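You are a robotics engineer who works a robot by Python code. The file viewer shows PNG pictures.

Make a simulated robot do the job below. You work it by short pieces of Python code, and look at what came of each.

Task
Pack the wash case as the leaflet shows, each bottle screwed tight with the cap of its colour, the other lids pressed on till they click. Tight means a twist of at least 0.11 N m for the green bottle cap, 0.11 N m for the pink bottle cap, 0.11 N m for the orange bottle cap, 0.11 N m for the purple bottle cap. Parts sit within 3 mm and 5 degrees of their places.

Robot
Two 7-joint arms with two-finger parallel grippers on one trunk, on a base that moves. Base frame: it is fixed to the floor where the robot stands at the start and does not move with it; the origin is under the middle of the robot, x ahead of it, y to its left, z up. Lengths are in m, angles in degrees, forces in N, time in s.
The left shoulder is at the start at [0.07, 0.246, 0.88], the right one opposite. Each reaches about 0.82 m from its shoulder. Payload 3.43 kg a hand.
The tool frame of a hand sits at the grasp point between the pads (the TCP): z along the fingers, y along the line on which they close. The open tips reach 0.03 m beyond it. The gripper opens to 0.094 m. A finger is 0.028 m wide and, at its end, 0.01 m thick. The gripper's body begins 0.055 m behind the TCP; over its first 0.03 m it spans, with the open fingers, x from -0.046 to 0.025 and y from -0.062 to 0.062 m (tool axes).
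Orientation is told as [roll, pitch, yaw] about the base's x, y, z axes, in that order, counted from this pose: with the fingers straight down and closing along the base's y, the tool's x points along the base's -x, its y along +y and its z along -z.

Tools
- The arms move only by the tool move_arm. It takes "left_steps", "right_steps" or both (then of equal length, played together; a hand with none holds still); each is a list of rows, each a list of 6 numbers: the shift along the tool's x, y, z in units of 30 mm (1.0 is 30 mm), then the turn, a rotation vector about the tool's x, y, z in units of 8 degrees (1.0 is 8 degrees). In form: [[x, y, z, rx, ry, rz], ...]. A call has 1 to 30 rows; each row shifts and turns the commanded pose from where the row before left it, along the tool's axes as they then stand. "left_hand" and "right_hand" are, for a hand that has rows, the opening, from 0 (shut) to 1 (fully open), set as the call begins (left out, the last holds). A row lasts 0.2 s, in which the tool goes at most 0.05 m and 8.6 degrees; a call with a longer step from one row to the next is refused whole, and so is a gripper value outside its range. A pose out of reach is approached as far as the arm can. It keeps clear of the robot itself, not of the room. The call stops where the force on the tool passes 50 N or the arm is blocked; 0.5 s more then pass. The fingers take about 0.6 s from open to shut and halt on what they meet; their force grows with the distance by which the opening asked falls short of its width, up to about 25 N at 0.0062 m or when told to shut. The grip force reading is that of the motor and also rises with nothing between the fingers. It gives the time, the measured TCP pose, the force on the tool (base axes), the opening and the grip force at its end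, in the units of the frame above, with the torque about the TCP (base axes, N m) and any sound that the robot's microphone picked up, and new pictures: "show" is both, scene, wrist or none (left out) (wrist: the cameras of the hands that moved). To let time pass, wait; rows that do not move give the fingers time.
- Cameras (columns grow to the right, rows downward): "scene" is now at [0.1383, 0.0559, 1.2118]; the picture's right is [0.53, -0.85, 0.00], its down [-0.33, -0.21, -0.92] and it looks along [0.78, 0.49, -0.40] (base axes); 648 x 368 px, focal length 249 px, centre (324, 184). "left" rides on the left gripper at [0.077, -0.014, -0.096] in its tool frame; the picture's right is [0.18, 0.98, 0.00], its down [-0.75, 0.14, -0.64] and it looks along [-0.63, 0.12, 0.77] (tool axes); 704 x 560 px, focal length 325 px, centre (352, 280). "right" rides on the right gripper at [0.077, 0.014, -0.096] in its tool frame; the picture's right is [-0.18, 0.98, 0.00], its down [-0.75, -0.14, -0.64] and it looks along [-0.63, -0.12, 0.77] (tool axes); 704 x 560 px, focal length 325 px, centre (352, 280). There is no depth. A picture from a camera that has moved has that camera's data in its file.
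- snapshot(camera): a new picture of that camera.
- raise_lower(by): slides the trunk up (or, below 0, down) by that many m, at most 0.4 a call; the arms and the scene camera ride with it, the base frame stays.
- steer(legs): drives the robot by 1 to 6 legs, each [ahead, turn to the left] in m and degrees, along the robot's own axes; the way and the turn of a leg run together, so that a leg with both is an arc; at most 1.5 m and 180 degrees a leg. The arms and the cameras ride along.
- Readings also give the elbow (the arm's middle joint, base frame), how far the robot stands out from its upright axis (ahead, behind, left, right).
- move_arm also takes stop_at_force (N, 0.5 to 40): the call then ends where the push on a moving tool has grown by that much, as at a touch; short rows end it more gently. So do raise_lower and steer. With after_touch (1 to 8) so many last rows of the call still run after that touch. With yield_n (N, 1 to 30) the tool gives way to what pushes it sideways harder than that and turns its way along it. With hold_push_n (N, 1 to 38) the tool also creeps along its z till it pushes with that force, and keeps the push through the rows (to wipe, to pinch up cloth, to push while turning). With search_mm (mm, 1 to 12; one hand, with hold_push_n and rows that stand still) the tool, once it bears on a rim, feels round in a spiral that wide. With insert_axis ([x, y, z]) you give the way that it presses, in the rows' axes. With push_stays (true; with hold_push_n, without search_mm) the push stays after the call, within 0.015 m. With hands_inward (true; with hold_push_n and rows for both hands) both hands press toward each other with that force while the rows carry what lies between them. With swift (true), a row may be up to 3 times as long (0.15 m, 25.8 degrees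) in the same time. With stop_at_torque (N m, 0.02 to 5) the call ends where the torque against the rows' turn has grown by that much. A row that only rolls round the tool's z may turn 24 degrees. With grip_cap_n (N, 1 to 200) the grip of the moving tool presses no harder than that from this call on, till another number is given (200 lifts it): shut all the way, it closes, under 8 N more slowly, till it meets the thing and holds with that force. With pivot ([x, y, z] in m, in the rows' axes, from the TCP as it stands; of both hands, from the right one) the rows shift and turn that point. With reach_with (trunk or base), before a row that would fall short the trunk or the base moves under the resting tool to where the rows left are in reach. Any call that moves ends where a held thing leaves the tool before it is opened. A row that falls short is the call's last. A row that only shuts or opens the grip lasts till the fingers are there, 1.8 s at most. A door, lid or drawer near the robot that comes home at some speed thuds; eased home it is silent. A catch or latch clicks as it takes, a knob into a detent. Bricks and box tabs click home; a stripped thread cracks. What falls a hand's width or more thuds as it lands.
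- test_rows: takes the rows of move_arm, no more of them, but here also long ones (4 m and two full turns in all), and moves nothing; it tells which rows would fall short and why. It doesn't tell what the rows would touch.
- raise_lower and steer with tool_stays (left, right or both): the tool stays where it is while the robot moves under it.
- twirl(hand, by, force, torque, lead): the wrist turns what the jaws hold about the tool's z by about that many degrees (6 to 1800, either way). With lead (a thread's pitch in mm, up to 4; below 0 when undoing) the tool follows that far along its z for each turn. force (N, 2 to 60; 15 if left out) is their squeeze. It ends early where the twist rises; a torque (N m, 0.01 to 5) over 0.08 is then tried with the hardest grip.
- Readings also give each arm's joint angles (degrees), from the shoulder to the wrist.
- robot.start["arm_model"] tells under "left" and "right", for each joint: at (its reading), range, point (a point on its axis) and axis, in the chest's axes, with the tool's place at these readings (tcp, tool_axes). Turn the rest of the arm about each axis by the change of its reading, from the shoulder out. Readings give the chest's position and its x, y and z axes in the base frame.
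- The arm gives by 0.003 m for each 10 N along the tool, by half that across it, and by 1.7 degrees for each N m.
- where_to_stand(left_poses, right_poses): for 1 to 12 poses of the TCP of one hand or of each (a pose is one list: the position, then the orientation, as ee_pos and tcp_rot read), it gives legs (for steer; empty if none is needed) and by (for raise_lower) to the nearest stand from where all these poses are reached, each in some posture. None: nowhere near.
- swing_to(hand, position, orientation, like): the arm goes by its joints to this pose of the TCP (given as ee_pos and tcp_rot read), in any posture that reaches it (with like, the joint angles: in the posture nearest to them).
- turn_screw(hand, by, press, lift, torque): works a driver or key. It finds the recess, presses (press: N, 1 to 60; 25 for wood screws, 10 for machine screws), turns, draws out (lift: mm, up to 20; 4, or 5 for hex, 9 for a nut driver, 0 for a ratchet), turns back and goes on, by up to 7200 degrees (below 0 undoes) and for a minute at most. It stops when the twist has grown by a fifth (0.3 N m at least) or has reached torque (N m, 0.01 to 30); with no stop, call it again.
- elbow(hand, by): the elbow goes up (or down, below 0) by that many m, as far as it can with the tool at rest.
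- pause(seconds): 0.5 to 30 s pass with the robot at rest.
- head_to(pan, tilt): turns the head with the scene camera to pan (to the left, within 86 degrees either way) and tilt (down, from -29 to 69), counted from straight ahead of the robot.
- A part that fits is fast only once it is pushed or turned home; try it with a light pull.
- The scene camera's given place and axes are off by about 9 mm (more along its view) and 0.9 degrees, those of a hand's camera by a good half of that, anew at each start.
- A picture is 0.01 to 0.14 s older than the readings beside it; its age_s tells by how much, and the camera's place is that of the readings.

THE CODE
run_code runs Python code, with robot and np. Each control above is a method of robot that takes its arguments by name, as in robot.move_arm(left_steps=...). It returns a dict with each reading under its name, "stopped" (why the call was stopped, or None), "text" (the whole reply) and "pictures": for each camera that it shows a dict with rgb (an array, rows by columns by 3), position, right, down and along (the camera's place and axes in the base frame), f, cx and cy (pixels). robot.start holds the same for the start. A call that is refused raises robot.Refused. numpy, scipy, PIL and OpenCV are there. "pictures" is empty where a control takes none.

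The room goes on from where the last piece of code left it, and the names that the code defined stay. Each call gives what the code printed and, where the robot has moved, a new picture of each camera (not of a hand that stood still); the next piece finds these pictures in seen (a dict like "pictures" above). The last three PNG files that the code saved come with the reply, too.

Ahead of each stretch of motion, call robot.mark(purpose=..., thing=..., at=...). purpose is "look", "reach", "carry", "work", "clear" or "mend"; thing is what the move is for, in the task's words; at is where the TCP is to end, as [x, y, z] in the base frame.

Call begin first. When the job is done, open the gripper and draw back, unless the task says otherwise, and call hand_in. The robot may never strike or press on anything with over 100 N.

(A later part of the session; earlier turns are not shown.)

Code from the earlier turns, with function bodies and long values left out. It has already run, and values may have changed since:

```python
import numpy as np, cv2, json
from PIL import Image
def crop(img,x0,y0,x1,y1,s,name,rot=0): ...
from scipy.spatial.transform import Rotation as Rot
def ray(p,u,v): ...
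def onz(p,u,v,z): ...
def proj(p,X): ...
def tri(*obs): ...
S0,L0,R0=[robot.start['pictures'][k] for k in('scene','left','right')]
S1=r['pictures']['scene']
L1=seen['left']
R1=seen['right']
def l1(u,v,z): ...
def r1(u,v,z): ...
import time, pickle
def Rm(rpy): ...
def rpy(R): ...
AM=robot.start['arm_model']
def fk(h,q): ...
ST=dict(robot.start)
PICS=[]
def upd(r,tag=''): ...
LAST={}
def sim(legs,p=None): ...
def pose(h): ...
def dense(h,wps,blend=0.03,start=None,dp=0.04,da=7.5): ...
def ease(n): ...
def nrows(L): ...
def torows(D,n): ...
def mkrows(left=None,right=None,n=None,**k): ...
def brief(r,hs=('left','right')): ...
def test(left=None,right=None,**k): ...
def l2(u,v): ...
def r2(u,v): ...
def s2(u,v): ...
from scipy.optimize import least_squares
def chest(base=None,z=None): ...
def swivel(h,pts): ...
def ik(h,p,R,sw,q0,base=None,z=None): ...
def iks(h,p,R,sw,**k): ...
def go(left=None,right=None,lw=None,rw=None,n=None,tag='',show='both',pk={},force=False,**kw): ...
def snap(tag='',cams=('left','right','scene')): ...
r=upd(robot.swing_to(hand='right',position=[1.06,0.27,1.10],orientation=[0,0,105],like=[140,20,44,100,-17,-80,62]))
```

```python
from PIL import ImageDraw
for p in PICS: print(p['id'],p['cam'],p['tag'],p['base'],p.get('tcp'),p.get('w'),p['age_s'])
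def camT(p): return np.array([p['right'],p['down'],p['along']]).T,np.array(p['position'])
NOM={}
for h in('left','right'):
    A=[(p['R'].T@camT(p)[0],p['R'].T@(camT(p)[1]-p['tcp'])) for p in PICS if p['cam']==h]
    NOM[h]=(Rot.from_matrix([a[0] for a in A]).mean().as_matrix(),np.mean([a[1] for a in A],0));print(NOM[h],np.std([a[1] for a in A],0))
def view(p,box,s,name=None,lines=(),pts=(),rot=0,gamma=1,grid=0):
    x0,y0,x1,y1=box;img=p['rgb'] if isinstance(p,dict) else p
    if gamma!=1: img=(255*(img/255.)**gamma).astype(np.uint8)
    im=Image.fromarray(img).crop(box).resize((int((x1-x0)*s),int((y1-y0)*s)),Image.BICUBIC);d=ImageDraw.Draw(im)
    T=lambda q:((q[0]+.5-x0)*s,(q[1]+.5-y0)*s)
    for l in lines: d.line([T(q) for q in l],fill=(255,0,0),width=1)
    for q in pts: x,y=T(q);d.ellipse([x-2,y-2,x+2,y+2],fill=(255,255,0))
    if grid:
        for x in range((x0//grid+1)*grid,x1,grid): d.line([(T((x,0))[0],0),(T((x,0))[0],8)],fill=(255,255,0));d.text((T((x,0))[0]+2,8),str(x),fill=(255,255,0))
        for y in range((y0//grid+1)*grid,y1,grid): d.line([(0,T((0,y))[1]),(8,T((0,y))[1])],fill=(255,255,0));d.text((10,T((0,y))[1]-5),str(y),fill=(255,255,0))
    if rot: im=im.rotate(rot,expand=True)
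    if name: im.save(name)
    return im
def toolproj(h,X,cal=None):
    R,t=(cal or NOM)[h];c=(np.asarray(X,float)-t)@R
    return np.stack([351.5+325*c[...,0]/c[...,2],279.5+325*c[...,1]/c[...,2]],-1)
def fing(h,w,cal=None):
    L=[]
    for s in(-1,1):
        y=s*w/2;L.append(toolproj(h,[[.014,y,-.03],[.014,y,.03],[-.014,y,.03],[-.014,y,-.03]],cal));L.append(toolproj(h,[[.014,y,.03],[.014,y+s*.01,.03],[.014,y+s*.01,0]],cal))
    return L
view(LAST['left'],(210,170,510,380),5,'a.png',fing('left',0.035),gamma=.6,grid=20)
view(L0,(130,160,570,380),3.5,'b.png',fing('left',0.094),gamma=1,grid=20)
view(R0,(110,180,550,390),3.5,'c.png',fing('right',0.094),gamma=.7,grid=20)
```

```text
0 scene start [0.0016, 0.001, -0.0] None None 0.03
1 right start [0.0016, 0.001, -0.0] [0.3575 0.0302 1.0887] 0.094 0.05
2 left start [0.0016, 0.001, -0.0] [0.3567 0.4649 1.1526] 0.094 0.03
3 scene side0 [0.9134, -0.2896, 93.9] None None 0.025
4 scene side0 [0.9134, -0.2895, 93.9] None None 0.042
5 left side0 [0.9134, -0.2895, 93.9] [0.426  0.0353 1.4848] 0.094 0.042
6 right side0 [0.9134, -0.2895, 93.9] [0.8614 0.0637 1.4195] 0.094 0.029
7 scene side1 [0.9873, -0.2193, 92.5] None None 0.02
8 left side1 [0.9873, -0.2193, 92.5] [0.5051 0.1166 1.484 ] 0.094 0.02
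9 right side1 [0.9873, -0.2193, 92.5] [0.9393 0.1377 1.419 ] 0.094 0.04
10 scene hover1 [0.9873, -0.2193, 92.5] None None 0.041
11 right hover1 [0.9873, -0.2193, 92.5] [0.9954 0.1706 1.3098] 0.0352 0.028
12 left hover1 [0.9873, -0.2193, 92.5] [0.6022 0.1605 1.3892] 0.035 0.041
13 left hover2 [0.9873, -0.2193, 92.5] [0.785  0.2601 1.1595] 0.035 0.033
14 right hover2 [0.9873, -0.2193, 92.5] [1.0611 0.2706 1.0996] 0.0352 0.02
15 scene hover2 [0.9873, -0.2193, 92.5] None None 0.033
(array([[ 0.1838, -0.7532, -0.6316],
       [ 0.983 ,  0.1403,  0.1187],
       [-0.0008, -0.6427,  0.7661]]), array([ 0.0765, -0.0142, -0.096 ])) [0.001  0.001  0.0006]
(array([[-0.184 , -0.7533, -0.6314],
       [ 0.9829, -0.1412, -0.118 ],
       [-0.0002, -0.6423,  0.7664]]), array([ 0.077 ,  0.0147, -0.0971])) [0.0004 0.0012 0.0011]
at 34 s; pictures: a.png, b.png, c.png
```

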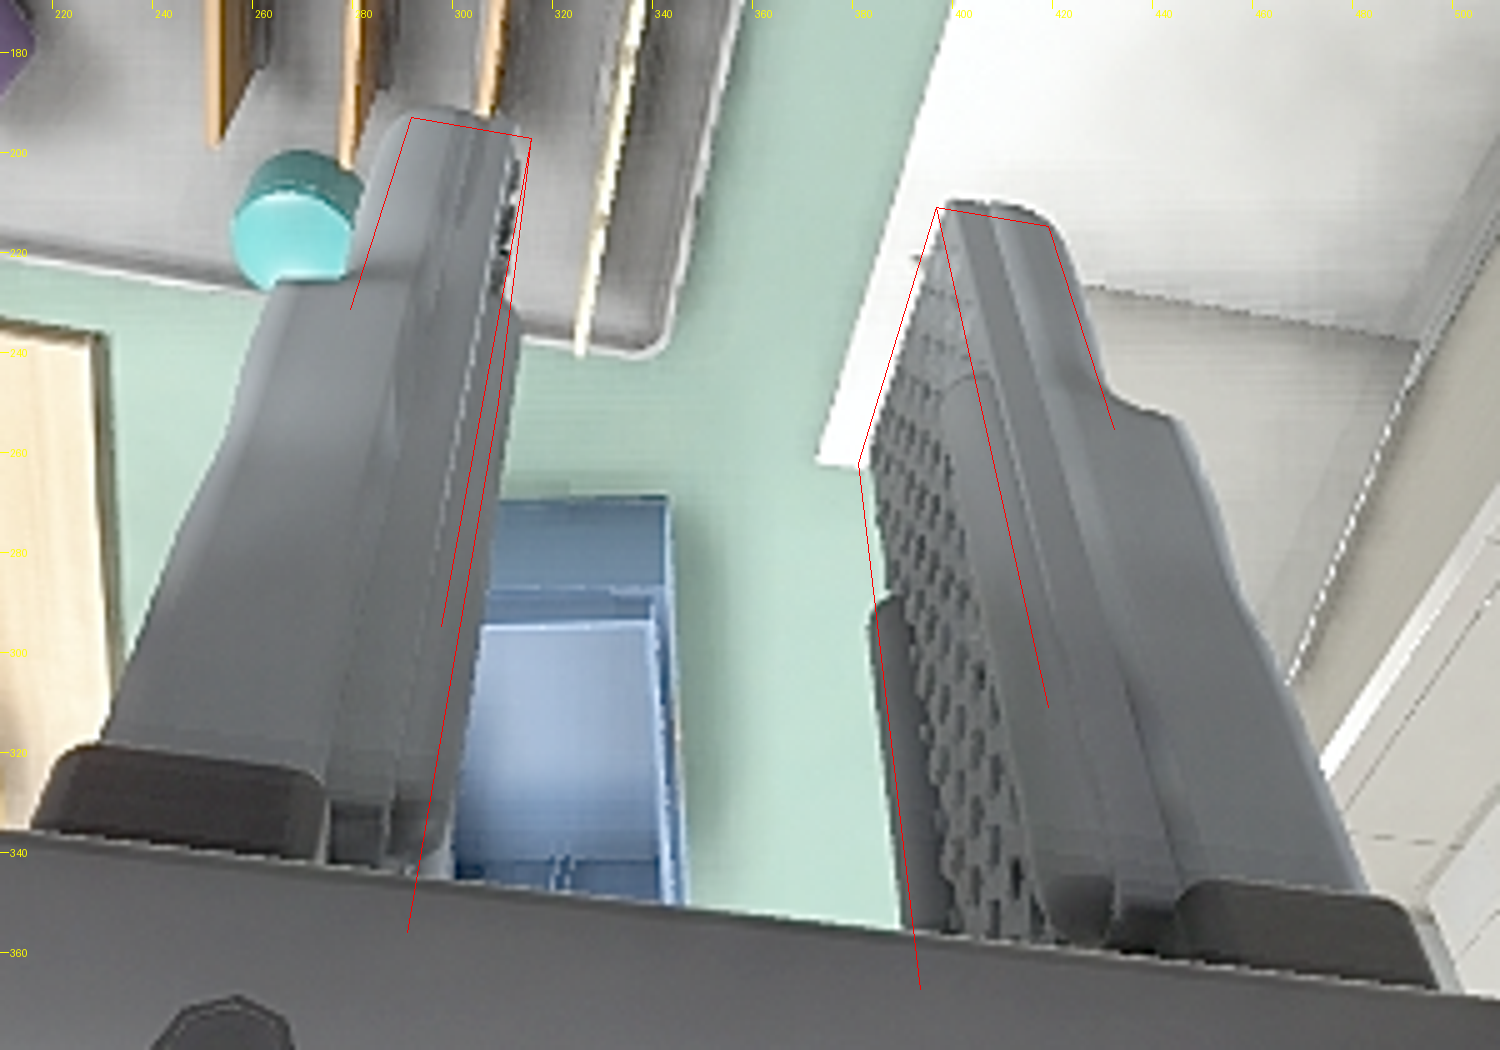

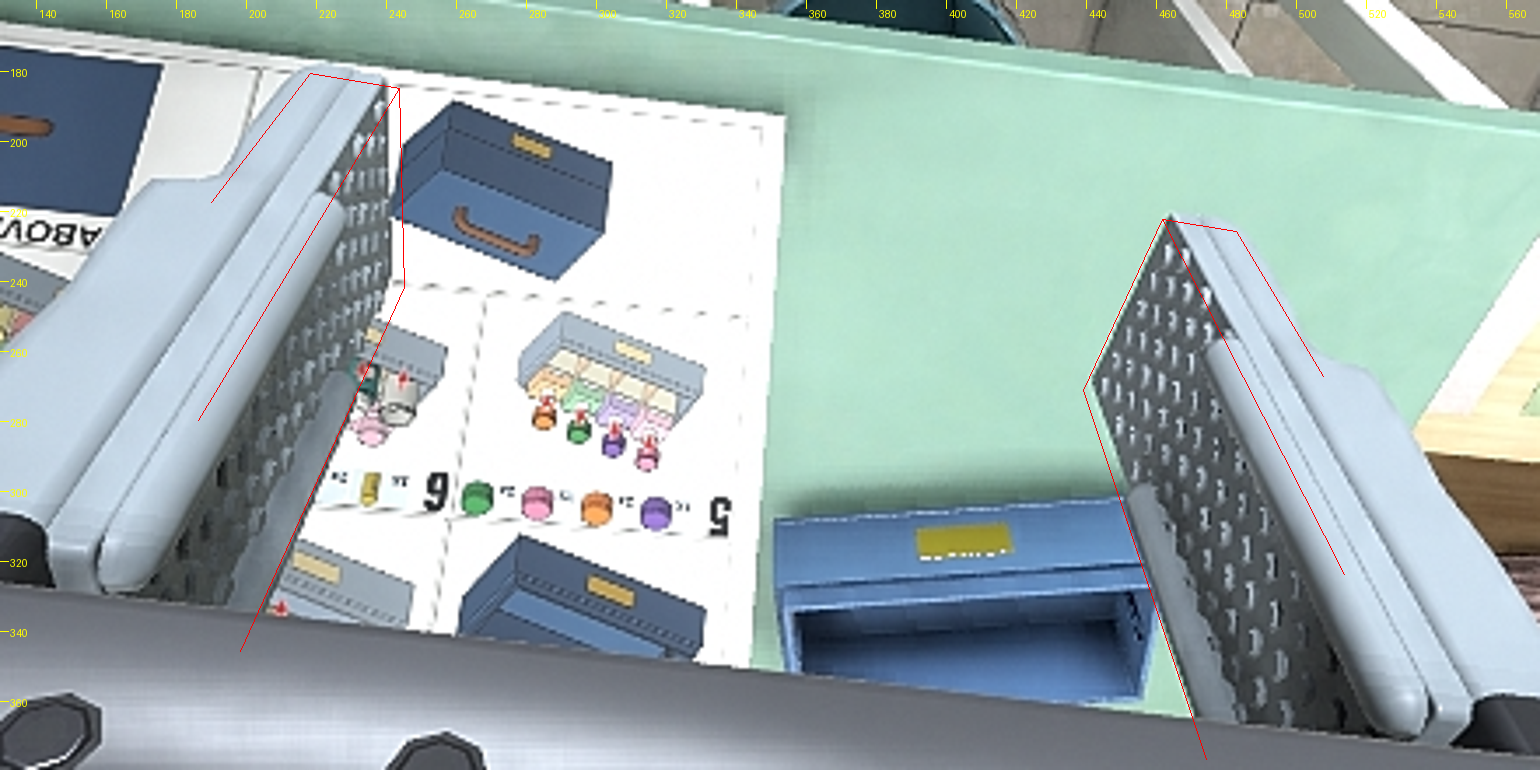

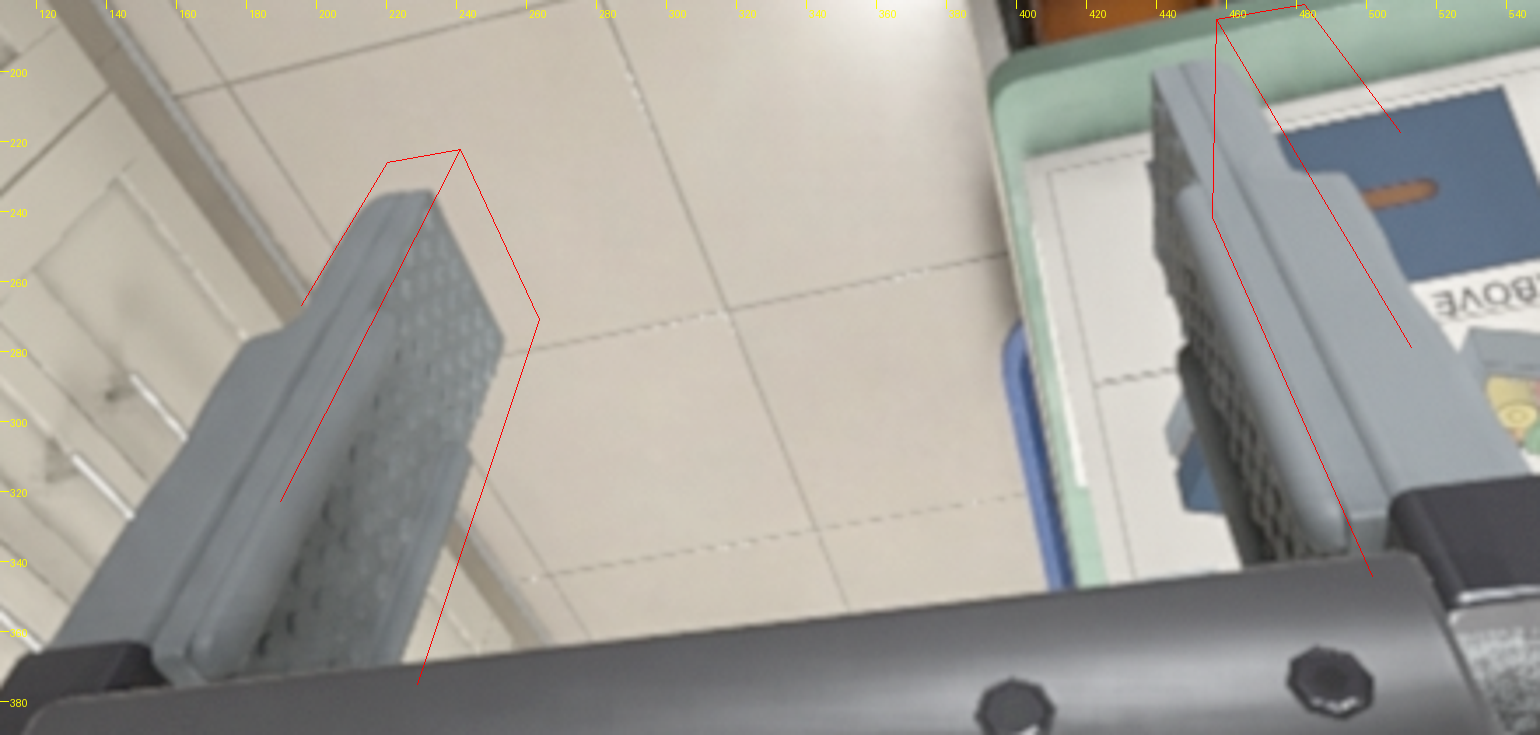

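```python
for p in PICS:
    if p['cam']!='scene': print(p['id'],p['cam'],p['R'].T@(camT(p)[1]-p['tcp']),np.degrees(Rot.from_matrix(NOM[p['cam']][0].T@p['R'].T@camT(p)[0]).as_rotvec()))
def addpic(p,cam,tag,base,tcp=None,rot=None,w=None):
    q=dict(p);q.update(cam=cam,tag=tag,id=len(PICS),base=base,t=5)
    if tcp is not None: q.update(tcp=np.array(tcp),R=Rm(rot),w=w)
    PICS.append(q);return q
if len(PICS)==16:
    addpic(S1,'scene','raised',[0.0016,0.001,0]);addpic(L1,'left','raised',[0.0016,0.001,0],[0.3575,0.4651,1.4835],[.1,-.1,.1],.094);addpic(R1,'right','raised',[0.0016,0.001,0],[0.3579,0.0289,1.4175],[.4,0,-.3],.094)
def gmask(p):
    m=np.full(p['rgb'].shape[:2],255,np.uint8)
    if p['cam']=='scene': return m
    h=p['cam'];cal=CAL
    body={'left':[(0,445),(45,430),(118,322),(592,373),(655,480),(704,540),(704,560),(0,560)],'right':[(0,560),(70,450),(118,375),(518,333),(560,430),(615,520),(640,560)]}[h]
    cv2.fillPoly(m,[np.array(body,np.int32)],0)
    for s in(-1,1):
        y=p['w']/2
        X=[[x,s*yy,z] for x in(-.016,.016) for yy,z in((y-.001,.032),(y+.012,.032),(y+.019,0),(y+.026,-.05),(y-.002,-.05))]
        cv2.fillConvexPoly(m,cv2.convexHull(toolproj(h,X,cal).astype(np.int32)),0)
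    return cv2.erode(m,np.ones((7,7),np.uint8))
# first pass of the mounts from pad corners
FO={'left':[(.035,1,1,(398.3,209.3)),(.035,1,-1,(383.0,261.5)),(.094,1,1,(463.8,220.2)),(.094,1,-1,(441.3,269.8)),(.094,-1,1,(238.8,181.8)),(.094,-1,-1,(240.5,240.5))],
    'right':[(.094,-1,1,(232.3,233.5)),(.094,-1,-1,(253.0,277.5)),(.094,1,1,(438.5,200.3)),(.094,1,-1,(440.0,251.0))]}
CAL={}
for h in FO:
    def f(x):
        cal={h:(NOM[h][0]@Rot.from_rotvec(x[3:]).as_matrix(),NOM[h][1]+x[:3])}
        return np.r_[np.concatenate([toolproj(h,[.014*sx,sy*(w/2+.0008),.03],cal)-uv for w,sy,sx,uv in FO[h]]),x[:3]/.004,x[3:]/.007]
    s=least_squares(f,np.zeros(6));print(h,s.x,s.fun);CAL[h]=(NOM[h][0]@Rot.from_rotvec(s.x[3:]).as_matrix(),NOM[h][1]+s.x[:3])
sift=cv2.SIFT_create(nfeatures=4000,contrastThreshold=0.02)
def feats(p):
    if 'kp' not in p:
        g=cv2.cvtColor(p['rgb'],cv2.COLOR_RGB2GRAY)
        k,d=sift.detectAndCompute(g,gmask(p));p['kp']=np.array([a.pt for a in k])-0.25;p['ks']=np.array([a.size for a in k]);d=d/(d.sum(1,keepdims=True)+1e-6);p['des']=np.sqrt(d).astype(np.float32)
    return p['kp'],p['des']
t0=time.time()
print([len(feats(p)[0]) for p in PICS],time.time()-t0)
```

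```text
1 right [ 0.0768  0.0128 -0.0973] [-0.0125  0.054   0.0064]
2 left [ 0.0751 -0.0125 -0.097 ] [-0.0134 -0.0864  0.0499]
5 left [ 0.0769 -0.0136 -0.095 ] [-0.01   0.061  0.027]
6 right [ 0.0769  0.0163 -0.0961] [-0.0526  0.0849  0.0816]
8 left [ 0.0768 -0.015  -0.0959] [-0.036  -0.0951 -0.1401]
9 right [ 0.0778  0.0141 -0.0956] [-0.0365  0.0885  0.0541]
11 right [ 0.0766  0.0153 -0.0977] [ 0.0263 -0.0952 -0.0554]
12 left [ 0.0779 -0.015  -0.0959] [0.0005 0.0663 0.0224]
13 left [ 0.076  -0.0147 -0.0963] [0.0588 0.0543 0.0407]
14 right [ 0.0772  0.0149 -0.0986] [ 0.0752 -0.1322 -0.0867]
left [-0.0017  0.0006  0.0014  0.0002  0.0003  0.0021] [ 0.1867 -0.1343 -0.541  -0.1829  0.2847  0.0981 -0.1888  0.2583 -0.1778  0.2356  0.4021 -0.28   -0.4208  0.155   0.3561  0.0293  0.0447  0.3039]
right [ 0.0067  0.0071 -0.0035  0.0005  0.0035 -0.0041] [-0.5307 -0.3607  0.8087  0.8837  0.4604 -0.9332 -0.5429  0.4855  1.6728  1.7794 -0.8869  0.0685  0.5065 -0.5885]
[1146, 1242, 353, 1108, 1044, 529, 1811, 1053, 619, 1994, 1099, 2014, 683, 486, 1340, 1150, 1065, 542, 1598] 4.130388259887695
at 34 s; pictures: none, as the robot has not moved
```

```python
from scipy.sparse import lil_matrix
from scipy.sparse.csgraph import connected_components
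MNT={h:np.r_[NOM[h][0].T@(CAL[h][1]-NOM[h][1]),Rot.from_matrix(NOM[h][0].T@CAL[h][0]).as_rotvec()] for h in CAL};MNT['scene']=np.zeros(6)
def rawpose(p):
    R,t=camT(p);R=Rot.from_matrix(R).as_matrix()
    return R,t
def campose(p,m=None,d=None):
    R,t=rawpose(p);m=MNT[p['cam']] if m is None else m
    t=t+R@m[:3];R=R@Rot.from_rotvec(m[3:]).as_matrix()
    if d is not None: t=t+d[:3];R=Rot.from_rotvec(d[3:]).as_matrix()@R
    return R,t
def pj(p,X,Rt=None):
    R,t=Rt or campose(p,d=p.get('d'));c=(np.asarray(X,float)-t)@R
    return np.stack([p['cx']-.5+p['f']*c[...,0]/c[...,2],p['cy']-.5+p['f']*c[...,1]/c[...,2]],-1)
def rays(p,uv,Rt=None):
    R,t=Rt or campose(p,d=p.get('d'));uv=np.asarray(uv,float)
    d=np.stack([(uv[...,0]-p['cx']+.5)/p['f'],(uv[...,1]-p['cy']+.5)/p['f'],np.ones(uv.shape[:-1])],-1)@R.T
    return t,d/np.linalg.norm(d,axis=-1,keepdims=True)
def onz(p,u,v,z):
    o,d=rays(p,[u,v]);return o+d*(z-o[2])/d[2]
def tri(*obs):
    A=np.zeros((3,3));b=np.zeros(3)
    for p,u,v in obs:
        o,d=rays(p,[u,v]);M=np.eye(3)-np.outer(d,d);A+=M;b+=M@o
    X=np.linalg.solve(A,b);return X,np.round([pj(p,X)-[u,v] for p,u,v in obs],1).tolist()
MC={}
def match(p,q,tol=5):
    key=(p['id'],q['id'])
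    if key in MC: return MC[key]
    k1,d1=feats(p);k2,d2=feats(q);S=d1@d2.T;j=S.argmax(1);i=np.arange(len(j));mut=S.argmax(0)[j]==i
    s=np.sort(S,1)[:,-2:];D=np.sqrt(np.maximum(2-2*s,1e-9));ok=mut&(D[:,1]<0.75*D[:,0])&(p['ks']<9)&(q['ks'][j]<9)
    i,j=i[ok],j[ok];o1,r1=rays(p,k1[i]);o2,r2=rays(q,k2[j]);b=o2-o1
    if np.linalg.norm(b)<0.02: MC[key]=(i[:0],j[:0]);return MC[key]
    n=np.cross(b,r1);n/=np.linalg.norm(n,axis=1,keepdims=True);e=np.abs((n*r2).sum(1))*300
    c=(r1*r2).sum(1);t1=((r1@b)-c*(r2@b))/(1-c*c+1e-12);X=o1+r1*t1[:,None]
    ok=(e<tol)&(t1>0.12)&(t1<5)&(X[:,2]>-0.1)
    MC[key]=(i[ok],j[ok]);return MC[key]
def tracks(ps,minm=8):
    off=np.cumsum([0]+[len(feats(p)[0]) for p in ps]);G=lil_matrix((off[-1],off[-1]));M=np.zeros((len(ps),)*2,int)
    for a in range(len(ps)):
        for b in range(a+1,len(ps)):
            i,j=match(ps[a],ps[b]);M[a,b]=len(i)
            if len(i)>=minm: G[off[a]+i,off[b]+j]=1
    n,lab=connected_components(G.tocsr(),directed=False);cnt=np.bincount(lab);T={}
    for g in np.where(cnt[lab]>1)[0]:
        a=np.searchsorted(off,g,'right')-1;T.setdefault(lab[g],[]).append((a,ps[a]['kp'][g-off[a]]))
    out=[]
    for t in T.values():
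        if len(set(a for a,_ in t))<len(t): continue
        X,e=tri(*[(ps[a],*uv) for a,uv in t])
        if np.abs(e).max()<6: out.append((X,t))
    return out,M
ps=[p for p in PICS if p['id']!=3]
t0=time.time();TR,M=tracks(ps);print([p['id'] for p in ps]);print(M);print(len(TR),time.time()-t0)
```

```text
[0, 1, 2, 4, 5, 6, 7, 8, 9, 10, 11, 12, 13, 14, 15, 16, 17, 18]
[[  0  14  18   0  24   0   0   9   1   0   0   1   0   0   0  75  30  30]
 [  0   0   3   0   2   0   0   6   1   0   0   3   0   0   0   3   7  58]
 [  0   0   0   0   1   0   0   2   0   0   0   0   0   0   0   7  20  19]
 [  0   0   0   0   5  84 251   5  48 240  44   7   4  10 188   2   0   0]
 [  0   0   0   0   0   4   4  90   1   4   0  23   7   0   3  15   9  13]
 [  0   0   0   0   0   0 101   4 332 102 231  14   8  33  91   1   1   0]
 [  0   0   0   0   0   0   0   6  85   0  73   6   6  11   0   1   0   0]
 [  0   0   0   0   0   0   0   0   3   2   1  97   9   0   3  14   7  16]
 [  0   0   0   0   0   0   0   0   0  93 368   9   5  49  77   0   0   0]
 [  0   0   0   0   0   0   0   0   0   0  67   6   6   9   0   1   0   1]
 [  0   0   0   0   0   0   0   0   0   0   0   1   4  92  73   0   0   0]
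 [  0   0   0   0   0   0   0   0   0   0   0   0  21   0   6   1   3   3]
 [  0   0   0   0   0   0   0   0   0   0   0   0   0   0   8   0   0   0]
 [  0   0   0   0   0   0   0   0   0   0   0   0   0   0  12   0   0   0]
 [  0   0   0   0   0   0   0   0   0   0   0   0   0   0   0   2   1   0]
 [  0   0   0   0   0   0   0   0   0   0   0   0   0   0   0   0  32  32]
 [  0   0   0   0   0   0   0   0   0   0   0   0   0   0   0   0   0  55]
 [  0   0   0   0   0   0   0   0   0   0   0   0   0   0   0   0   0   0]]
1506 6.707673072814941
at 34 s; pictures: none, as the robot has not moved
```

```python
import scipy.sparse as sp
from scipy.sparse.linalg import spsolve
CAMS=['left','right','scene']
def standkey(p): return tuple(np.round(np.array(p['base'])/[.004,.004,.4]).astype(int))
def stands(ps):
    keys=[];idx=[]
    for p in ps:
        b=np.array(p['base']);k=[i for i,(c,s) in enumerate(keys) if np.abs((c-b)/[.002,.002,.25]).max()<1 and s==p.get('visit',0)]
        if not k: keys.append((b,p.get('visit',0)));k=[len(keys)-1]
        idx.append(k[0])
    return keys,idx
def calof(h,m): return (NOM[h][0]@Rot.from_rotvec(m[3:]).as_matrix(),NOM[h][1]+NOM[h][0]@m[:3])
NOM={'left':(NOM['left'][0],np.array([.077,-.0144,-.096])),'right':(NOM['right'][0],np.array([.077,.0144,-.096]))}
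def BA(ps,TR,iters=8,intr=False,sp_=0.0007,sr=0.0008,verbose=True,fix=0):
    keys,si=stands(ps);n=len(ps);oP=18+6;oS=oP+6*n;oF=oS+3*len(keys);N=oF+3
    x=np.zeros(N);x[:18]=np.concatenate([MNT[c] for c in CAMS]);X=np.array([t[0] for t in TR])
    sig=np.r_[[.004]*3,[.006]*3,[.004]*3,[.006]*3,[.007]*3,[.011]*3,[.01 if intr else 1e-7]*6,([sp_]*3+[sr]*3)*n,[.01,.01,.01]*len(keys),[.0005,.001,.0005]]
    sig[oS+3*fix:oS+3*fix+3]=1e-6
    ob=[[] for _ in ps]
    for k,(_,t) in enumerate(TR):
        for a,uv in t: ob[a].append((k,*uv))
    ob=[np.array(o).reshape(-1,3) for o in ob]
    def ids(a):
        c=CAMS.index(ps[a]['cam']);return np.r_[6*c:6*c+6,18+2*c:20+2*c,oP+6*a:oP+6*a+6,oS+3*si[a]:oS+3*si[a]+3]
    def full_d(a,v):
        p=ps[a];R,t=campose(p,v[:6]);Q=Rot.from_rotvec([0,0,v[16]]).as_matrix();b=np.r_[p['base'][:2],0]
        t2=Q@(t+v[8:11]-b)+b+[v[14],v[15],0];return np.r_[t2-t,Rot.from_matrix(Q@Rot.from_rotvec(v[11:14]).as_matrix()).as_rotvec()]
    def res(a,v,Xa):
        p=ps[a];R,t=campose(p,v[:6],full_d(a,v));c=(Xa-t)@R;u=c[:,:2]/c[:,2:];u=u*(1+v[6]+v[7]*(u*u).sum(1,keepdims=True))
        return (u*p['f']+[p['cx']-.5,p['cy']-.5]-ob[a][:,1:]).ravel()
    def fres(x):
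        o=[]
        for c,h in enumerate(CAMS[:2]):
            cal={h:calof(h,x[6*c:6*c+6])}
            o+=[toolproj(h,[.014*sx+x[oF],sy*(w/2+x[oF+1]),.03+x[oF+2]],cal)-uv for w,sy,sx,uv in FO[h]]
        return np.concatenate(o)/0.7
    for it in range(iters):
        I=[];J=[];V=[];r=[];row=0;allr=[]
        for a in range(n):
            if not len(ob[a]): allr.append(np.zeros(1));continue
            k=ob[a][:,0].astype(int);id_=ids(a);v=x[id_];r0=res(a,v,X[k]);e=np.hypot(r0[::2],r0[1::2]);allr.append(e)
            sc=max(0.4,2.0*0.6**it);w=np.repeat(1/np.sqrt(1+(e/sc)**2),2)/0.35;rr=row+np.arange(len(r0))
            for j in range(17):
                vv=v.copy();vv[j]+=1e-6;I.append(rr);J.append(np.full(len(rr),id_[j]));V.append(w*(res(a,vv,X[k])-r0)/1e-6)
            for j in range(3):
                XX=X[k].copy();XX[:,j]+=1e-6;I.append(rr);J.append(N+3*np.repeat(k,2)+j);V.append(w*(res(a,v,XX)-r0)/1e-6)
            r.append(w*r0);row+=len(r0)
        f0=fres(x);rr=row+np.arange(len(f0))
        for j in list(range(12))+[oF,oF+1,oF+2]:
            xx=x.copy();xx[j]+=1e-6;I.append(rr);J.append(np.full(len(rr),j));V.append((fres(xx)-f0)/1e-6)
        r.append(f0);row+=len(f0)
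        I.append(row+np.arange(N));J.append(np.arange(N));V.append(1/sig);r.append(x/sig);row+=N
        A=sp.csr_matrix((np.concatenate(V),(np.concatenate(I),np.concatenate(J))),shape=(row,N+X.size));H=(A.T@A).tocsr();g=A.T@np.concatenate(r)
        Hp=H[N:,N:].tobsr((3,3));B=np.zeros((len(X),3,3));B[Hp.indices]=Hp.data;Bi=sp.bsr_matrix((np.linalg.inv(B+np.eye(3)*4),np.arange(len(X)),np.arange(len(X)+1)),shape=(X.size,X.size))
        W=H[:N,N:];S=H[:N,:N].toarray()-(W@Bi@W.T).toarray();dx=-np.linalg.solve(S,g[:N]-W@(Bi@g[N:]));dX=-(Bi@(g[N:]+W.T@dx));x+=dx;X+=dX.reshape(-1,3)
    sd=np.sqrt(np.diag(np.linalg.inv(S)))
    if verbose:
        for c,h in enumerate(CAMS): print(h,'mm',x[6*c:6*c+3]*1e3,'+-',sd[6*c:6*c+3]*1e3,'deg',np.degrees(x[6*c+3:6*c+6]),'+-',np.degrees(sd[6*c+3:6*c+6]),'intr',x[18+2*c:20+2*c])
        for k,b in enumerate(keys): print('stand',b,x[oS+3*k:oS+3*k+3]*[1e3,1e3,57.3],sd[oS+3*k:oS+3*k+3]*[1e3,1e3,57.3])
        print('finger',x[oF:]*1e3,np.round(f0*.7,1))
        if verbose>1:
          for a in range(n): print(ps[a]['id'],ps[a]['cam'],len(allr[a]),round(np.median(allr[a]),2),np.round(x[oP+6*a:oP+6*a+6]*[1e3,1e3,1e3,57.3,57.3,57.3],2))
    return dict(x=x,X=X,d=[full_d(a,x[ids(a)]) for a in range(n)],ps=ps)
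t0=time.time();b=BA(ps,TR,intr=True);print(time.time()-t0)
b=BA(ps,TR,verbose=2)
```

```text
left mm [-0.3681  0.3165  2.0169] +- [0.2713 0.5608 0.918 ] deg [-0.2477  0.3291  0.0743] +- [0.0804 0.0786 0.0608] intr [0.0007 0.0033]
right mm [ 7.1724 -3.7014 -9.2606] +- [0.3091 0.5596 0.9537] deg [-0.1999 -0.1665 -0.1712] +- [0.0749 0.0839 0.0648] intr [-0.001  0.001]
scene mm [-1.7004 -6.3172 -0.8054] +- [0.7461 0.9816 1.4628] deg [-0.2874 -0.4192  0.1917] +- [0.0812 0.0807 0.0655] intr [-0.0015  0.0014]
stand (array([ 0.0016,  0.001 , -0.    ]), 0) [-0. -0. -0.] [0.001  0.001  0.0001]
stand (array([ 0.9134, -0.2895, 93.9   ]), 0) [3.0799 0.4037 0.2164] [1.6569 1.1881 0.1292]
stand (array([ 0.9873, -0.2193, 92.5   ]), 0) [1.9302 0.1822 0.2098] [1.5325 1.2254 0.1291]
finger [-0.0615  0.9817  0.0158] [ 0.6  0.1 -0.4 -0.3  0.2  0.4 -0.4  0.1 -0.2  0.1  0.2 -0.6 -0.5  0.1  1.   0.9  0.1 -0.9 -0.6  0.3]
3.1633191108703613
left mm [-0.564   0.3306  2.2171] +- [0.2539 0.5471 0.8721] deg [-0.2522  0.3971  0.0805] +- [0.0711 0.0718 0.0608] intr [0. 0.]
right mm [ 6.9742 -3.5848 -9.4338] +- [0.287  0.5481 0.8955] deg [-0.1899 -0.0943 -0.1807] +- [0.0687 0.0745 0.0648] intr [-0. -0.]
scene mm [-1.0101 -6.6646 -1.5558] +- [0.6742 0.895  1.013 ] deg [-0.2959 -0.5125  0.1849] +- [0.0734 0.0713 0.0656] intr [-0.  0.]
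stand (array([ 0.0016,  0.001 , -0.    ]), 0) [-0. -0. -0.] [0.001  0.001  0.0001]
stand (array([ 0.9134, -0.2895, 93.9   ]), 0) [2.9037 0.7804 0.148 ] [1.6692 1.1535 0.1279]
stand (array([ 0.9873, -0.2193, 92.5   ]), 0) [1.5519 0.4893 0.1359] [1.5423 1.1823 0.1268]
finger [-0.1152  0.9671 -0.0103] [ 0.7  0.1 -0.4 -0.3  0.3  0.4 -0.4  0.2 -0.3  0.   0.1 -0.6 -0.4  0.   1.1  0.8  0.  -0.8 -0.7  0.3]
0 scene 128 0.13 [-0.05 -0.11  0.12  0.02  0.03  0.01]
1 right 64 0.08 [ 0.25  0.44 -0.07  0.01  0.02 -0.01]
2 left 34 0.08 [-0.42 -0.56 -0.34 -0.03  0.02 -0.04]
4 scene 386 0.27 [-0.35 -0.01 -0.05  0.   -0.02 -0.  ]
5 left 120 0.18 [ 0.03  0.19 -0.32 -0.03 -0.07  0.04]
6 right 503 0.21 [ 0.33 -0.18 -0.52  0.02 -0.04 -0.02]
7 scene 334 0.17 [ 0.07  0.2  -0.12  0.01 -0.    0.01]
8 left 178 0.17 [-0.34 -0.    0.03  0.    0.06 -0.02]
9 right 589 0.2 [ 0.1  -0.05  0.62 -0.02 -0.03  0.  ]
10 scene 325 0.16 [ 0.24  0.2  -0.09  0.    0.    0.01]
11 right 533 0.15 [ 0.3  -0.84  0.26 -0.05 -0.01  0.01]
12 left 130 0.18 [-0.26  0.49 -0.12  0.03  0.03  0.06]
13 left 34 0.1 [ 0.39 -0.13  0.49  0.01 -0.02 -0.05]
14 right 143 0.12 [-0.54 -0.02 -0.52  0.02  0.09 -0.02]
15 scene 261 0.15 [ 0.04  0.15  0.07 -0.01 -0.    0.  ]
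16 scene 109 0.14 [-0.46 -0.15 -0.05 -0.   -0.02 -0.01]
17 left 94 0.11 [ 0.61  0.15  0.23  0.03 -0.02  0.03]
18 right 146 0.15 [ 0.05  0.23  0.36 -0.01 -0.03  0.03]
at 34 s; pictures: none, as the robot has not moved
```

```python
def apply(b):
    for c,h in enumerate(CAMS): MNT[h]=b['x'][6*c:6*c+6].copy()
    for h in CAMS[:2]: CAL[h]=calof(h,MNT[h])
    for p,d in zip(b['ps'],b['d']): p['d']=d
apply(b)
from scipy.ndimage import map_coordinates,gaussian_filter
def Rz(a): return Rot.from_euler('z',a,degrees=True).as_matrix()
def seg(a,b,n=None,m=0.08):
    a=np.array(a,float);b=np.array(b,float);n=n or max(4,int(np.linalg.norm(b-a)/0.003));return a+np.linspace(m,1-m,n)[:,None]*(b-a)
def boxedges(c,R,size,cam,nn=None,skip=()):
    # visible edges of a box (centre c); returns list of (name,a,b)
    h=np.array(size)/2;o=R.T@(cam-c);out=[]
    for ax in range(3):
        i,j=[k for k in range(3) if k!=ax]
        for si in(-1,1):
            for sj in(-1,1):
                if si*o[i]>h[i] or sj*o[j]>h[j]:
                    a=np.zeros(3);a[i]=si*h[i];a[j]=sj*h[j];b=a.copy();a[ax]=-h[ax];b[ax]=h[ax];nm=['.']*3;nm[i]='+' if si>0 else '-';nm[j]='+' if sj>0 else '-';nm=''.join(nm)
                    if nm not in skip: out.append((nm,c+R@a,c+R@b))
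    return out
def smooth(p):
    if 'sm' not in p: p['sm']=gaussian_filter(p['rgb'].astype(np.float32),(0.6,0.6,0));p['gm']=gmask(p)
    return p['sm']
def findedge(p,uv,nrm,r,usemask=True,thr=6):
    im=smooth(p);s=np.arange(-r-.5,r+.51,.25);Q=uv[:,None]+s[None,:,None]*nrm[:,None];tg=np.c_[-nrm[:,1],nrm[:,0]]
    V=sum(np.stack([map_coordinates(im[...,c],[Q[...,1]+k*tg[:,None,1],Q[...,0]+k*tg[:,None,0]],order=1,mode='nearest') for c in range(3)],-1) for k in(-1,0,1))/3
    G=np.linalg.norm(V[:,4:]-V[:,:-4],axis=-1);ss=s[2:-2];pk=np.zeros_like(G,bool);pk[:,1:-1]=(G[:,1:-1]>=G[:,:-2])&(G[:,1:-1]>G[:,2:])
    sc=np.where(pk,G*np.exp(-.5*(ss/(r*.8))**2),0);k=np.clip(sc.argmax(1),1,len(ss)-2);i=np.arange(len(uv));g=G[i,k]
    off=ss[k]+.25*np.clip(.5*(G[i,k-1]-G[i,k+1])/(G[i,k-1]-2*g+G[i,k+1]-1e-9),-.5,.5)
    H,W=im.shape[:2];ok=(sc.max(1)>0)&(g>thr)&(uv[:,0]>2)&(uv[:,0]<W-3)&(uv[:,1]>2)&(uv[:,1]<H-3)
    if usemask: ok&=p['gm'][np.clip(uv[:,1].round().astype(int),0,H-1),np.clip(uv[:,0].round().astype(int),0,W-1)]>0
    return uv+off[:,None]*nrm,ok
def efit(model,x0,sig,ps,rs=(5,3,2,1.5),usemask=True,shift=0.0004,verbose=True,thr=6):
    """model(x,p,x_ref)-> list of polylines (n x 3). per-picture position noise is estimated too."""
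    x0=np.array(x0,float);sig=np.array(sig,float);n=len(x0);z=np.zeros(n+3*len(ps));base=[campose(p,d=p.get('d')) for p in ps]
    cp=lambda z,a:(base[a][0],base[a][1]+z[n+3*a:n+3*a+3]*shift)
    for r in rs:
        xr=x0+z[:n]*sig;obs=[]
        for a,p in enumerate(ps):
            U=[pj(p,l,cp(z,a)) for l in model(xr,p,xr)];T=np.vstack([np.gradient(u,axis=0) for u in U]);U=np.vstack(U);Nn=np.c_[-T[:,1],T[:,0]]/(np.linalg.norm(T,axis=1,keepdims=True)+1e-9)
            E,ok=findedge(p,U,Nn,r,usemask,thr);obs.append((E,Nn,ok,np.sqrt(np.clip(np.linalg.norm(T,axis=1)/6,0.03,1))))
        def raw(z):
            x=x0+z[:n]*sig;return [(((pj(p,np.vstack(model(x,p,xr)),cp(z,a))-obs[a][0])*obs[a][1]).sum(1))[obs[a][2]] for a,p in enumerate(ps)]
        W=np.concatenate([o[3][o[2]] for o in obs]);c=max(.4,r*.3)
        def f(z):
            e=np.concatenate(raw(z));return np.r_[W*np.sign(e)*c*np.sqrt(np.log1p((e/c)**2))/.4,z]
        s=least_squares(f,z,method='lm',diff_step=None,max_nfev=40*len(z));z=s.x
    x=x0+z[:n]*sig;sd=np.sqrt(np.diag(np.linalg.inv(s.jac.T@s.jac)))[:n]*sig
    if verbose: print('fit',x,'\n  sd',sd,'\n  n/med',[(len(e),round(float(np.median(np.abs(e))),2)) for e in raw(z) if len(e)])
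    return x
def show(model,x,ps,name='a.png',size=700,pad=12,cols=2,gamma=1,rot=True):
    ims=[]
    for p in ps:
        U=[pj(p,l) for l in model(x,p,x)];A=np.vstack(U);H,W=p['rgb'].shape[:2];lo=np.clip(A.min(0)-pad,0,[W-9,H-9]).astype(int);hi=np.clip(A.max(0)+pad,lo+8,[W,H]).astype(int)
        ims.append(view(p,(*lo,*hi),size/max(hi-lo),None,U,gamma=gamma,rot=180 if rot and p['cam']!='scene' else 0))
    tile(ims,name,cols)
def tile(ims,name,cols=2):
    cols=min(cols,len(ims));rows=[ims[i:i+cols] for i in range(0,len(ims),cols)]
    out=Image.new('RGB',(max(sum(i.width+4 for i in r) for r in rows),sum(max(i.height for i in r)+4 for r in rows)));y=0
    for r in rows:
        x=0
        for i in r: out.paste(i,(x,y));x+=i.width+4
        y+=max(i.height for i in r)+4
    out.save(name)
def cpos(p): return campose(p,d=p.get('d'))[1]
def m_plate(x,p,xr,skip=('-.-','+.-','.--','.+-')):
    # x: cx,cy,ztop,yaw,len,thick,height
    f=lambda x:(np.array([x[0],x[1],x[2]-x[6]/2]),Rz(x[3]),[x[4],x[5],x[6]])
    return boxl(f(x),f(xr),cpos(p),skip)
def boxl(B,Br,cam,skip=(),step=0.003):
    c,R,size=B;h=np.array(size)/2;out=[]
    for nm,a,b in boxedges(*Br,cam,skip=skip):
        s=np.array([{'+':1,'-':-1,'.':0}[k] for k in nm]);e=np.array([k=='.' for k in nm])*1.
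        out.append(seg(c+R@(s*h-e*h),c+R@(s*h+e*h),max(3,int(np.linalg.norm(a-b)/step))))
    return out
xl=efit(m_plate,[.785,.355,.85,93.4,.186,.003,.05],[.005,.005,.005,2,.005,.001,.0001],[PICS[i] for i in(13,14,12,11,5)],rs=(4,3,2,1.5))
show(m_plate,xl,[PICS[i] for i in(13,14,12,11)],cols=4,size=800)
```

```text
fit [ 0.7825  0.3537  0.8435 93.4587  0.1835  0.0042  0.05  ] 
  sd [0.0002 0.0004 0.0005 0.0997 0.0006 0.0002 0.0001] 
  n/med [(128, 0.27), (77, 0.48), (159, 0.26), (87, 0.54), (99, 0.18)]
at 34 s; pictures: a.png
```

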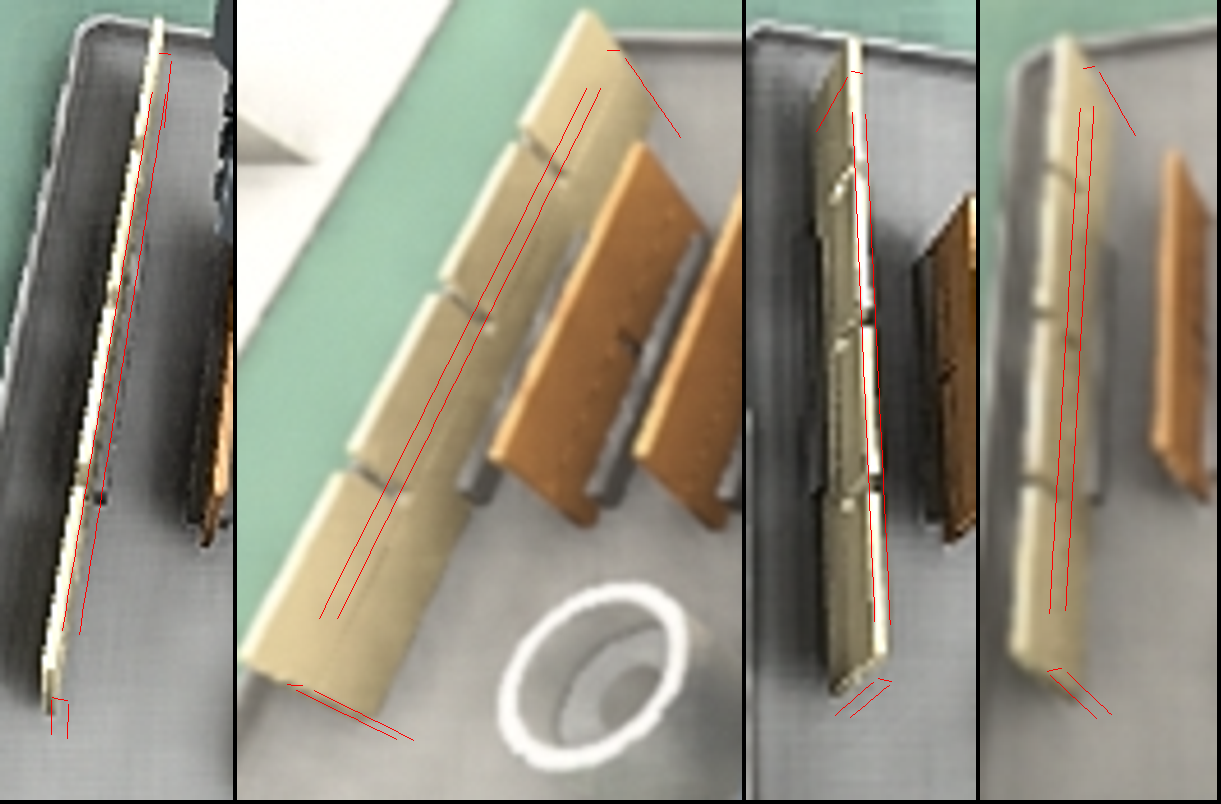

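```python
_view=view;LAY={}
def view(p,box,s,name=None,lines=(),pts=(),rot=0,gamma=1,grid=0):
    box=tuple(int(b) for b in box);im=_view(p,box,s,name,lines,pts,rot,gamma,grid);im.meta=(p,box,rot)
    if name: LAY[name]=[(0,0,im.width,im.height,im.meta)]
    return im
def tile(ims,name,cols=2):
    cols=min(cols,len(ims));rows=[ims[i:i+cols] for i in range(0,len(ims),cols)];LAY[name]=[]
    out=Image.new('RGB',(max(sum(i.width+4 for i in r) for r in rows),sum(max(i.height for i in r)+4 for r in rows)));y=0
    for r in rows:
        x=0
        for i in r: out.paste(i,(x,y));LAY[name].append((x,y,i.width,i.height,getattr(i,'meta',None)));x+=i.width+4
        y+=max(i.height for i in r)+4
    out.save(name)
def C(x,y,name='a.png'):
    for X,Y,w,h,(p,b,rot) in LAY[name]:
        if X<=x<X+w and Y<=y<Y+h:
            a,c=(x-X)/w,(y-Y)/h
            if rot==180: a,c=1-a,1-c
            return (p,b[0]+a*(b[2]-b[0])-.5,b[1]+c*(b[3]-b[1])-.5)
show(m_plate,xl,[PICS[i] for i in(13,14,12,11)],cols=4,size=800)
far=tri(C(158,18),C(588,12),C(853,38),C(1063,35));near=tri(C(50,668),C(247,658),C(881,655),C(1018,645));nb=tri(C(49,712),C(372,715),C(833,692))
print(far,near,nb)
c=(far[0]+near[0])/2
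xl=efit(m_plate,[c[0],c[1],c[2],93.4,np.linalg.norm(far[0]-near[0]),.003,c[2]-nb[0][2]],[.003,.003,.003,2,.005,.001,.002],[PICS[i] for i in(13,14,12,11,5)],rs=(2,1.5,1.2))
show(m_plate,xl,[PICS[i] for i in(13,14,12,11)],cols=4,size=800)
```

```text
(array([0.7723, 0.4501, 0.8561]), [[0.3, 0.3], [0.1, 0.2], [-0.0, -0.2], [-0.3, -0.1]]) (array([0.7836, 0.2646, 0.857 ]), [[1.0, -0.4], [0.0, 1.1], [-0.2, 0.1], [-0.7, -0.3]]) (array([0.7834, 0.2652, 0.807 ]), [[0.7, 0.3], [-0.4, 0.1], [-0.3, -0.2]])
fit [ 0.7778  0.3568  0.8568 93.3553  0.1868  0.0037  0.0496] 
  sd [0.0002 0.0004 0.0005 0.0638 0.0005 0.0001 0.002 ] 
  n/med [(172, 0.21), (163, 0.12), (169, 0.21), (170, 0.27), (115, 0.16)]
at 34 s; pictures: a.png
```

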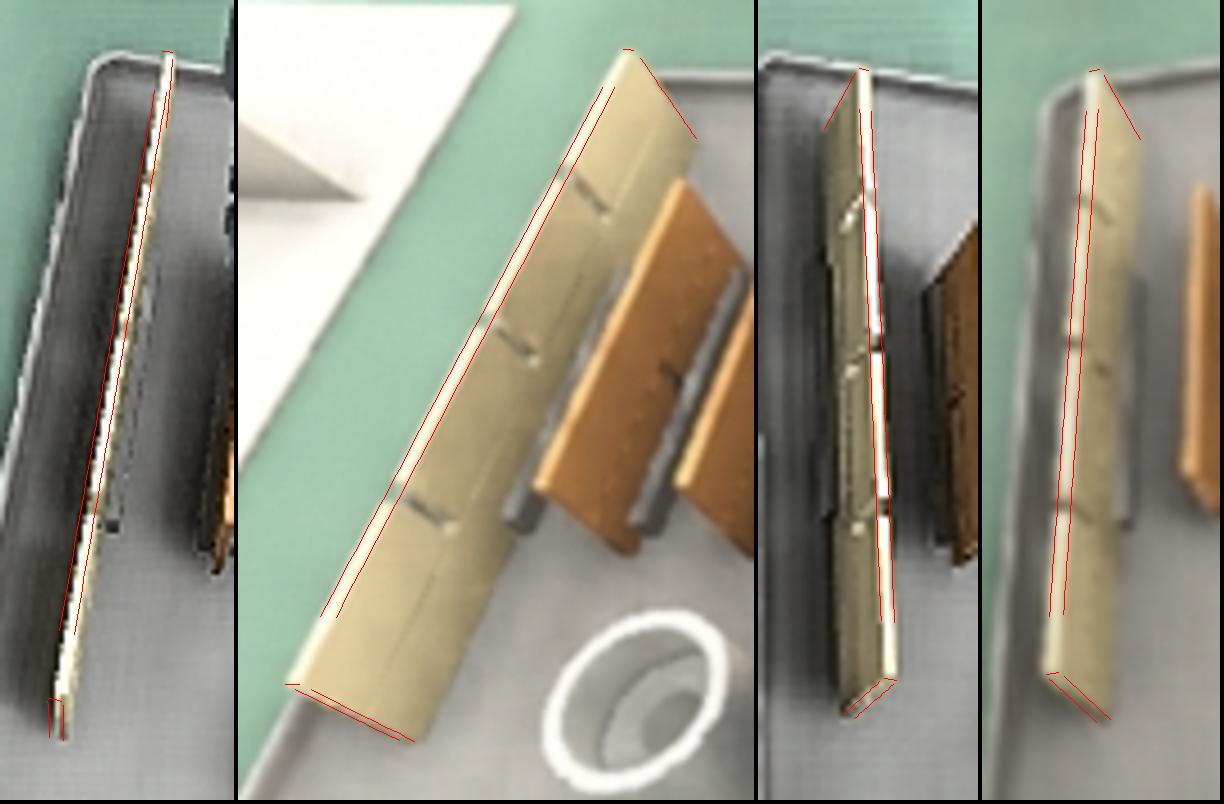

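```python
u=Rz(93.36)[:,0];nrm=Rz(93.36)[:,1]
xs=[]
for k in(1,2,3):
    c=xl[:3]-nrm*0.035*k
    xs.append(efit(m_plate,[c[0],c[1],c[2],93.4,.092,.003,.05],[.003,.003,.002,1,.004,.0005,.0001],[PICS[i] for i in(13,14,12,11,5)],rs=(3,2,1.5,1.2)))
def m_box(x,p,xr):
    f=lambda x:(np.array([x[0],x[1],x[2]-x[6]/2]),Rz(x[3]),[x[4],x[5],x[6]])
    return boxl(f(x),f(xr),cpos(p))
lidc=[tri((PICS[14],513,90),(PICS[11],404,113),(PICS[12],163,58))[0],tri((PICS[14],301,209),(PICS[11],294,203),(PICS[12],25,112))[0],tri((PICS[14],285,101),(PICS[11],280,153),(PICS[12],7,45))[0]];print(lidc)
c=(lidc[0]+lidc[1])/2;e=lidc[2]-lidc[0]
xlid=efit(m_box,[*c,np.degrees(np.arctan2(e[1],e[0])),np.linalg.norm(e),np.linalg.norm(lidc[1]-lidc[2]),c[2]-.807],[.004,.004,.004,2,.005,.005,.005],[PICS[i] for i in(13,14,12,11,5,6,9)],rs=(3,2,1.5))
show(lambda x,p,xr:sum([m_plate(a,p,a) for a in xs],[])+m_box(xlid,p,xlid),xl,[PICS[i] for i in(13,14)],cols=2,size=750)
robot.mark(purpose="reach",thing="long divider",at=[xl[0],xl[1],0.865])
r=go([([xl[0],xl[1]-.01,0.99],[0,0,xl[3]]),([xl[0],xl[1],0.925],[0,0,xl[3]])],lw=0.028,tag='prelong')
```

```text
fit [ 0.8125  0.3589  0.857  93.4563  0.0908  0.0035  0.05  ] 
  sd [0.0002 0.0004 0.0005 0.1682 0.0004 0.0001 0.0001] 
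  n/med [(71, 0.25), (95, 0.08), (111, 0.18), (110, 0.26), (113, 0.13)]
fit [ 0.8474  0.3611  0.857  93.4544  0.0905  0.0036  0.05  ] 
  sd [0.0002 0.0004 0.0005 0.1631 0.0004 0.0001 0.0001] 
  n/med [(73, 0.24), (96, 0.08), (104, 0.17), (105, 0.29), (108, 0.13)]
fit [ 0.8822  0.3631  0.8572 93.3428  0.0906  0.0037  0.05  ] 
  sd [0.0002 0.0003 0.0005 0.1321 0.0004 0.0001 0.0001] 
  n/med [(111, 0.07), (95, 0.07), (112, 0.15), (110, 0.26), (113, 0.12)]
[array([0.9052, 0.228 , 0.8417]), array([1.1032, 0.3376, 0.9045]), array([1.1164, 0.254 , 0.8743])]
fit [1.0032 0.2826 0.8782 6.9124 0.2163 0.086  0.0701] 
  sd [0.0002 0.0003 0.0005 0.0376 0.0003 0.0005 0.0003] 
  n/med [(143, 0.38), (213, 0.29), (244, 0.28), (226, 0.09), (165, 0.19), (247, 0.27), (259, 0.11)]
t 36.8 stopped: None base [0.9873, -0.2193, 92.5] chest z 1.2084
  left [0.7786, 0.3567, 0.9251] [-0.2, 0.0, 93.2] F [0.0, -0.1, -0.4] M [0.0, -0.01, 0.01] w 0.0282 g 0.1 elb [0.6609, 0.1026, 1.3027] q [114.9, 15.4, 30.3, 77.1, -28.3, -60.5, 48.3]
  extra {"left joints allow a turn about the tool's z of": [240.0, -160.0]}
at 37 s; pictures: scene, left, a.png
```

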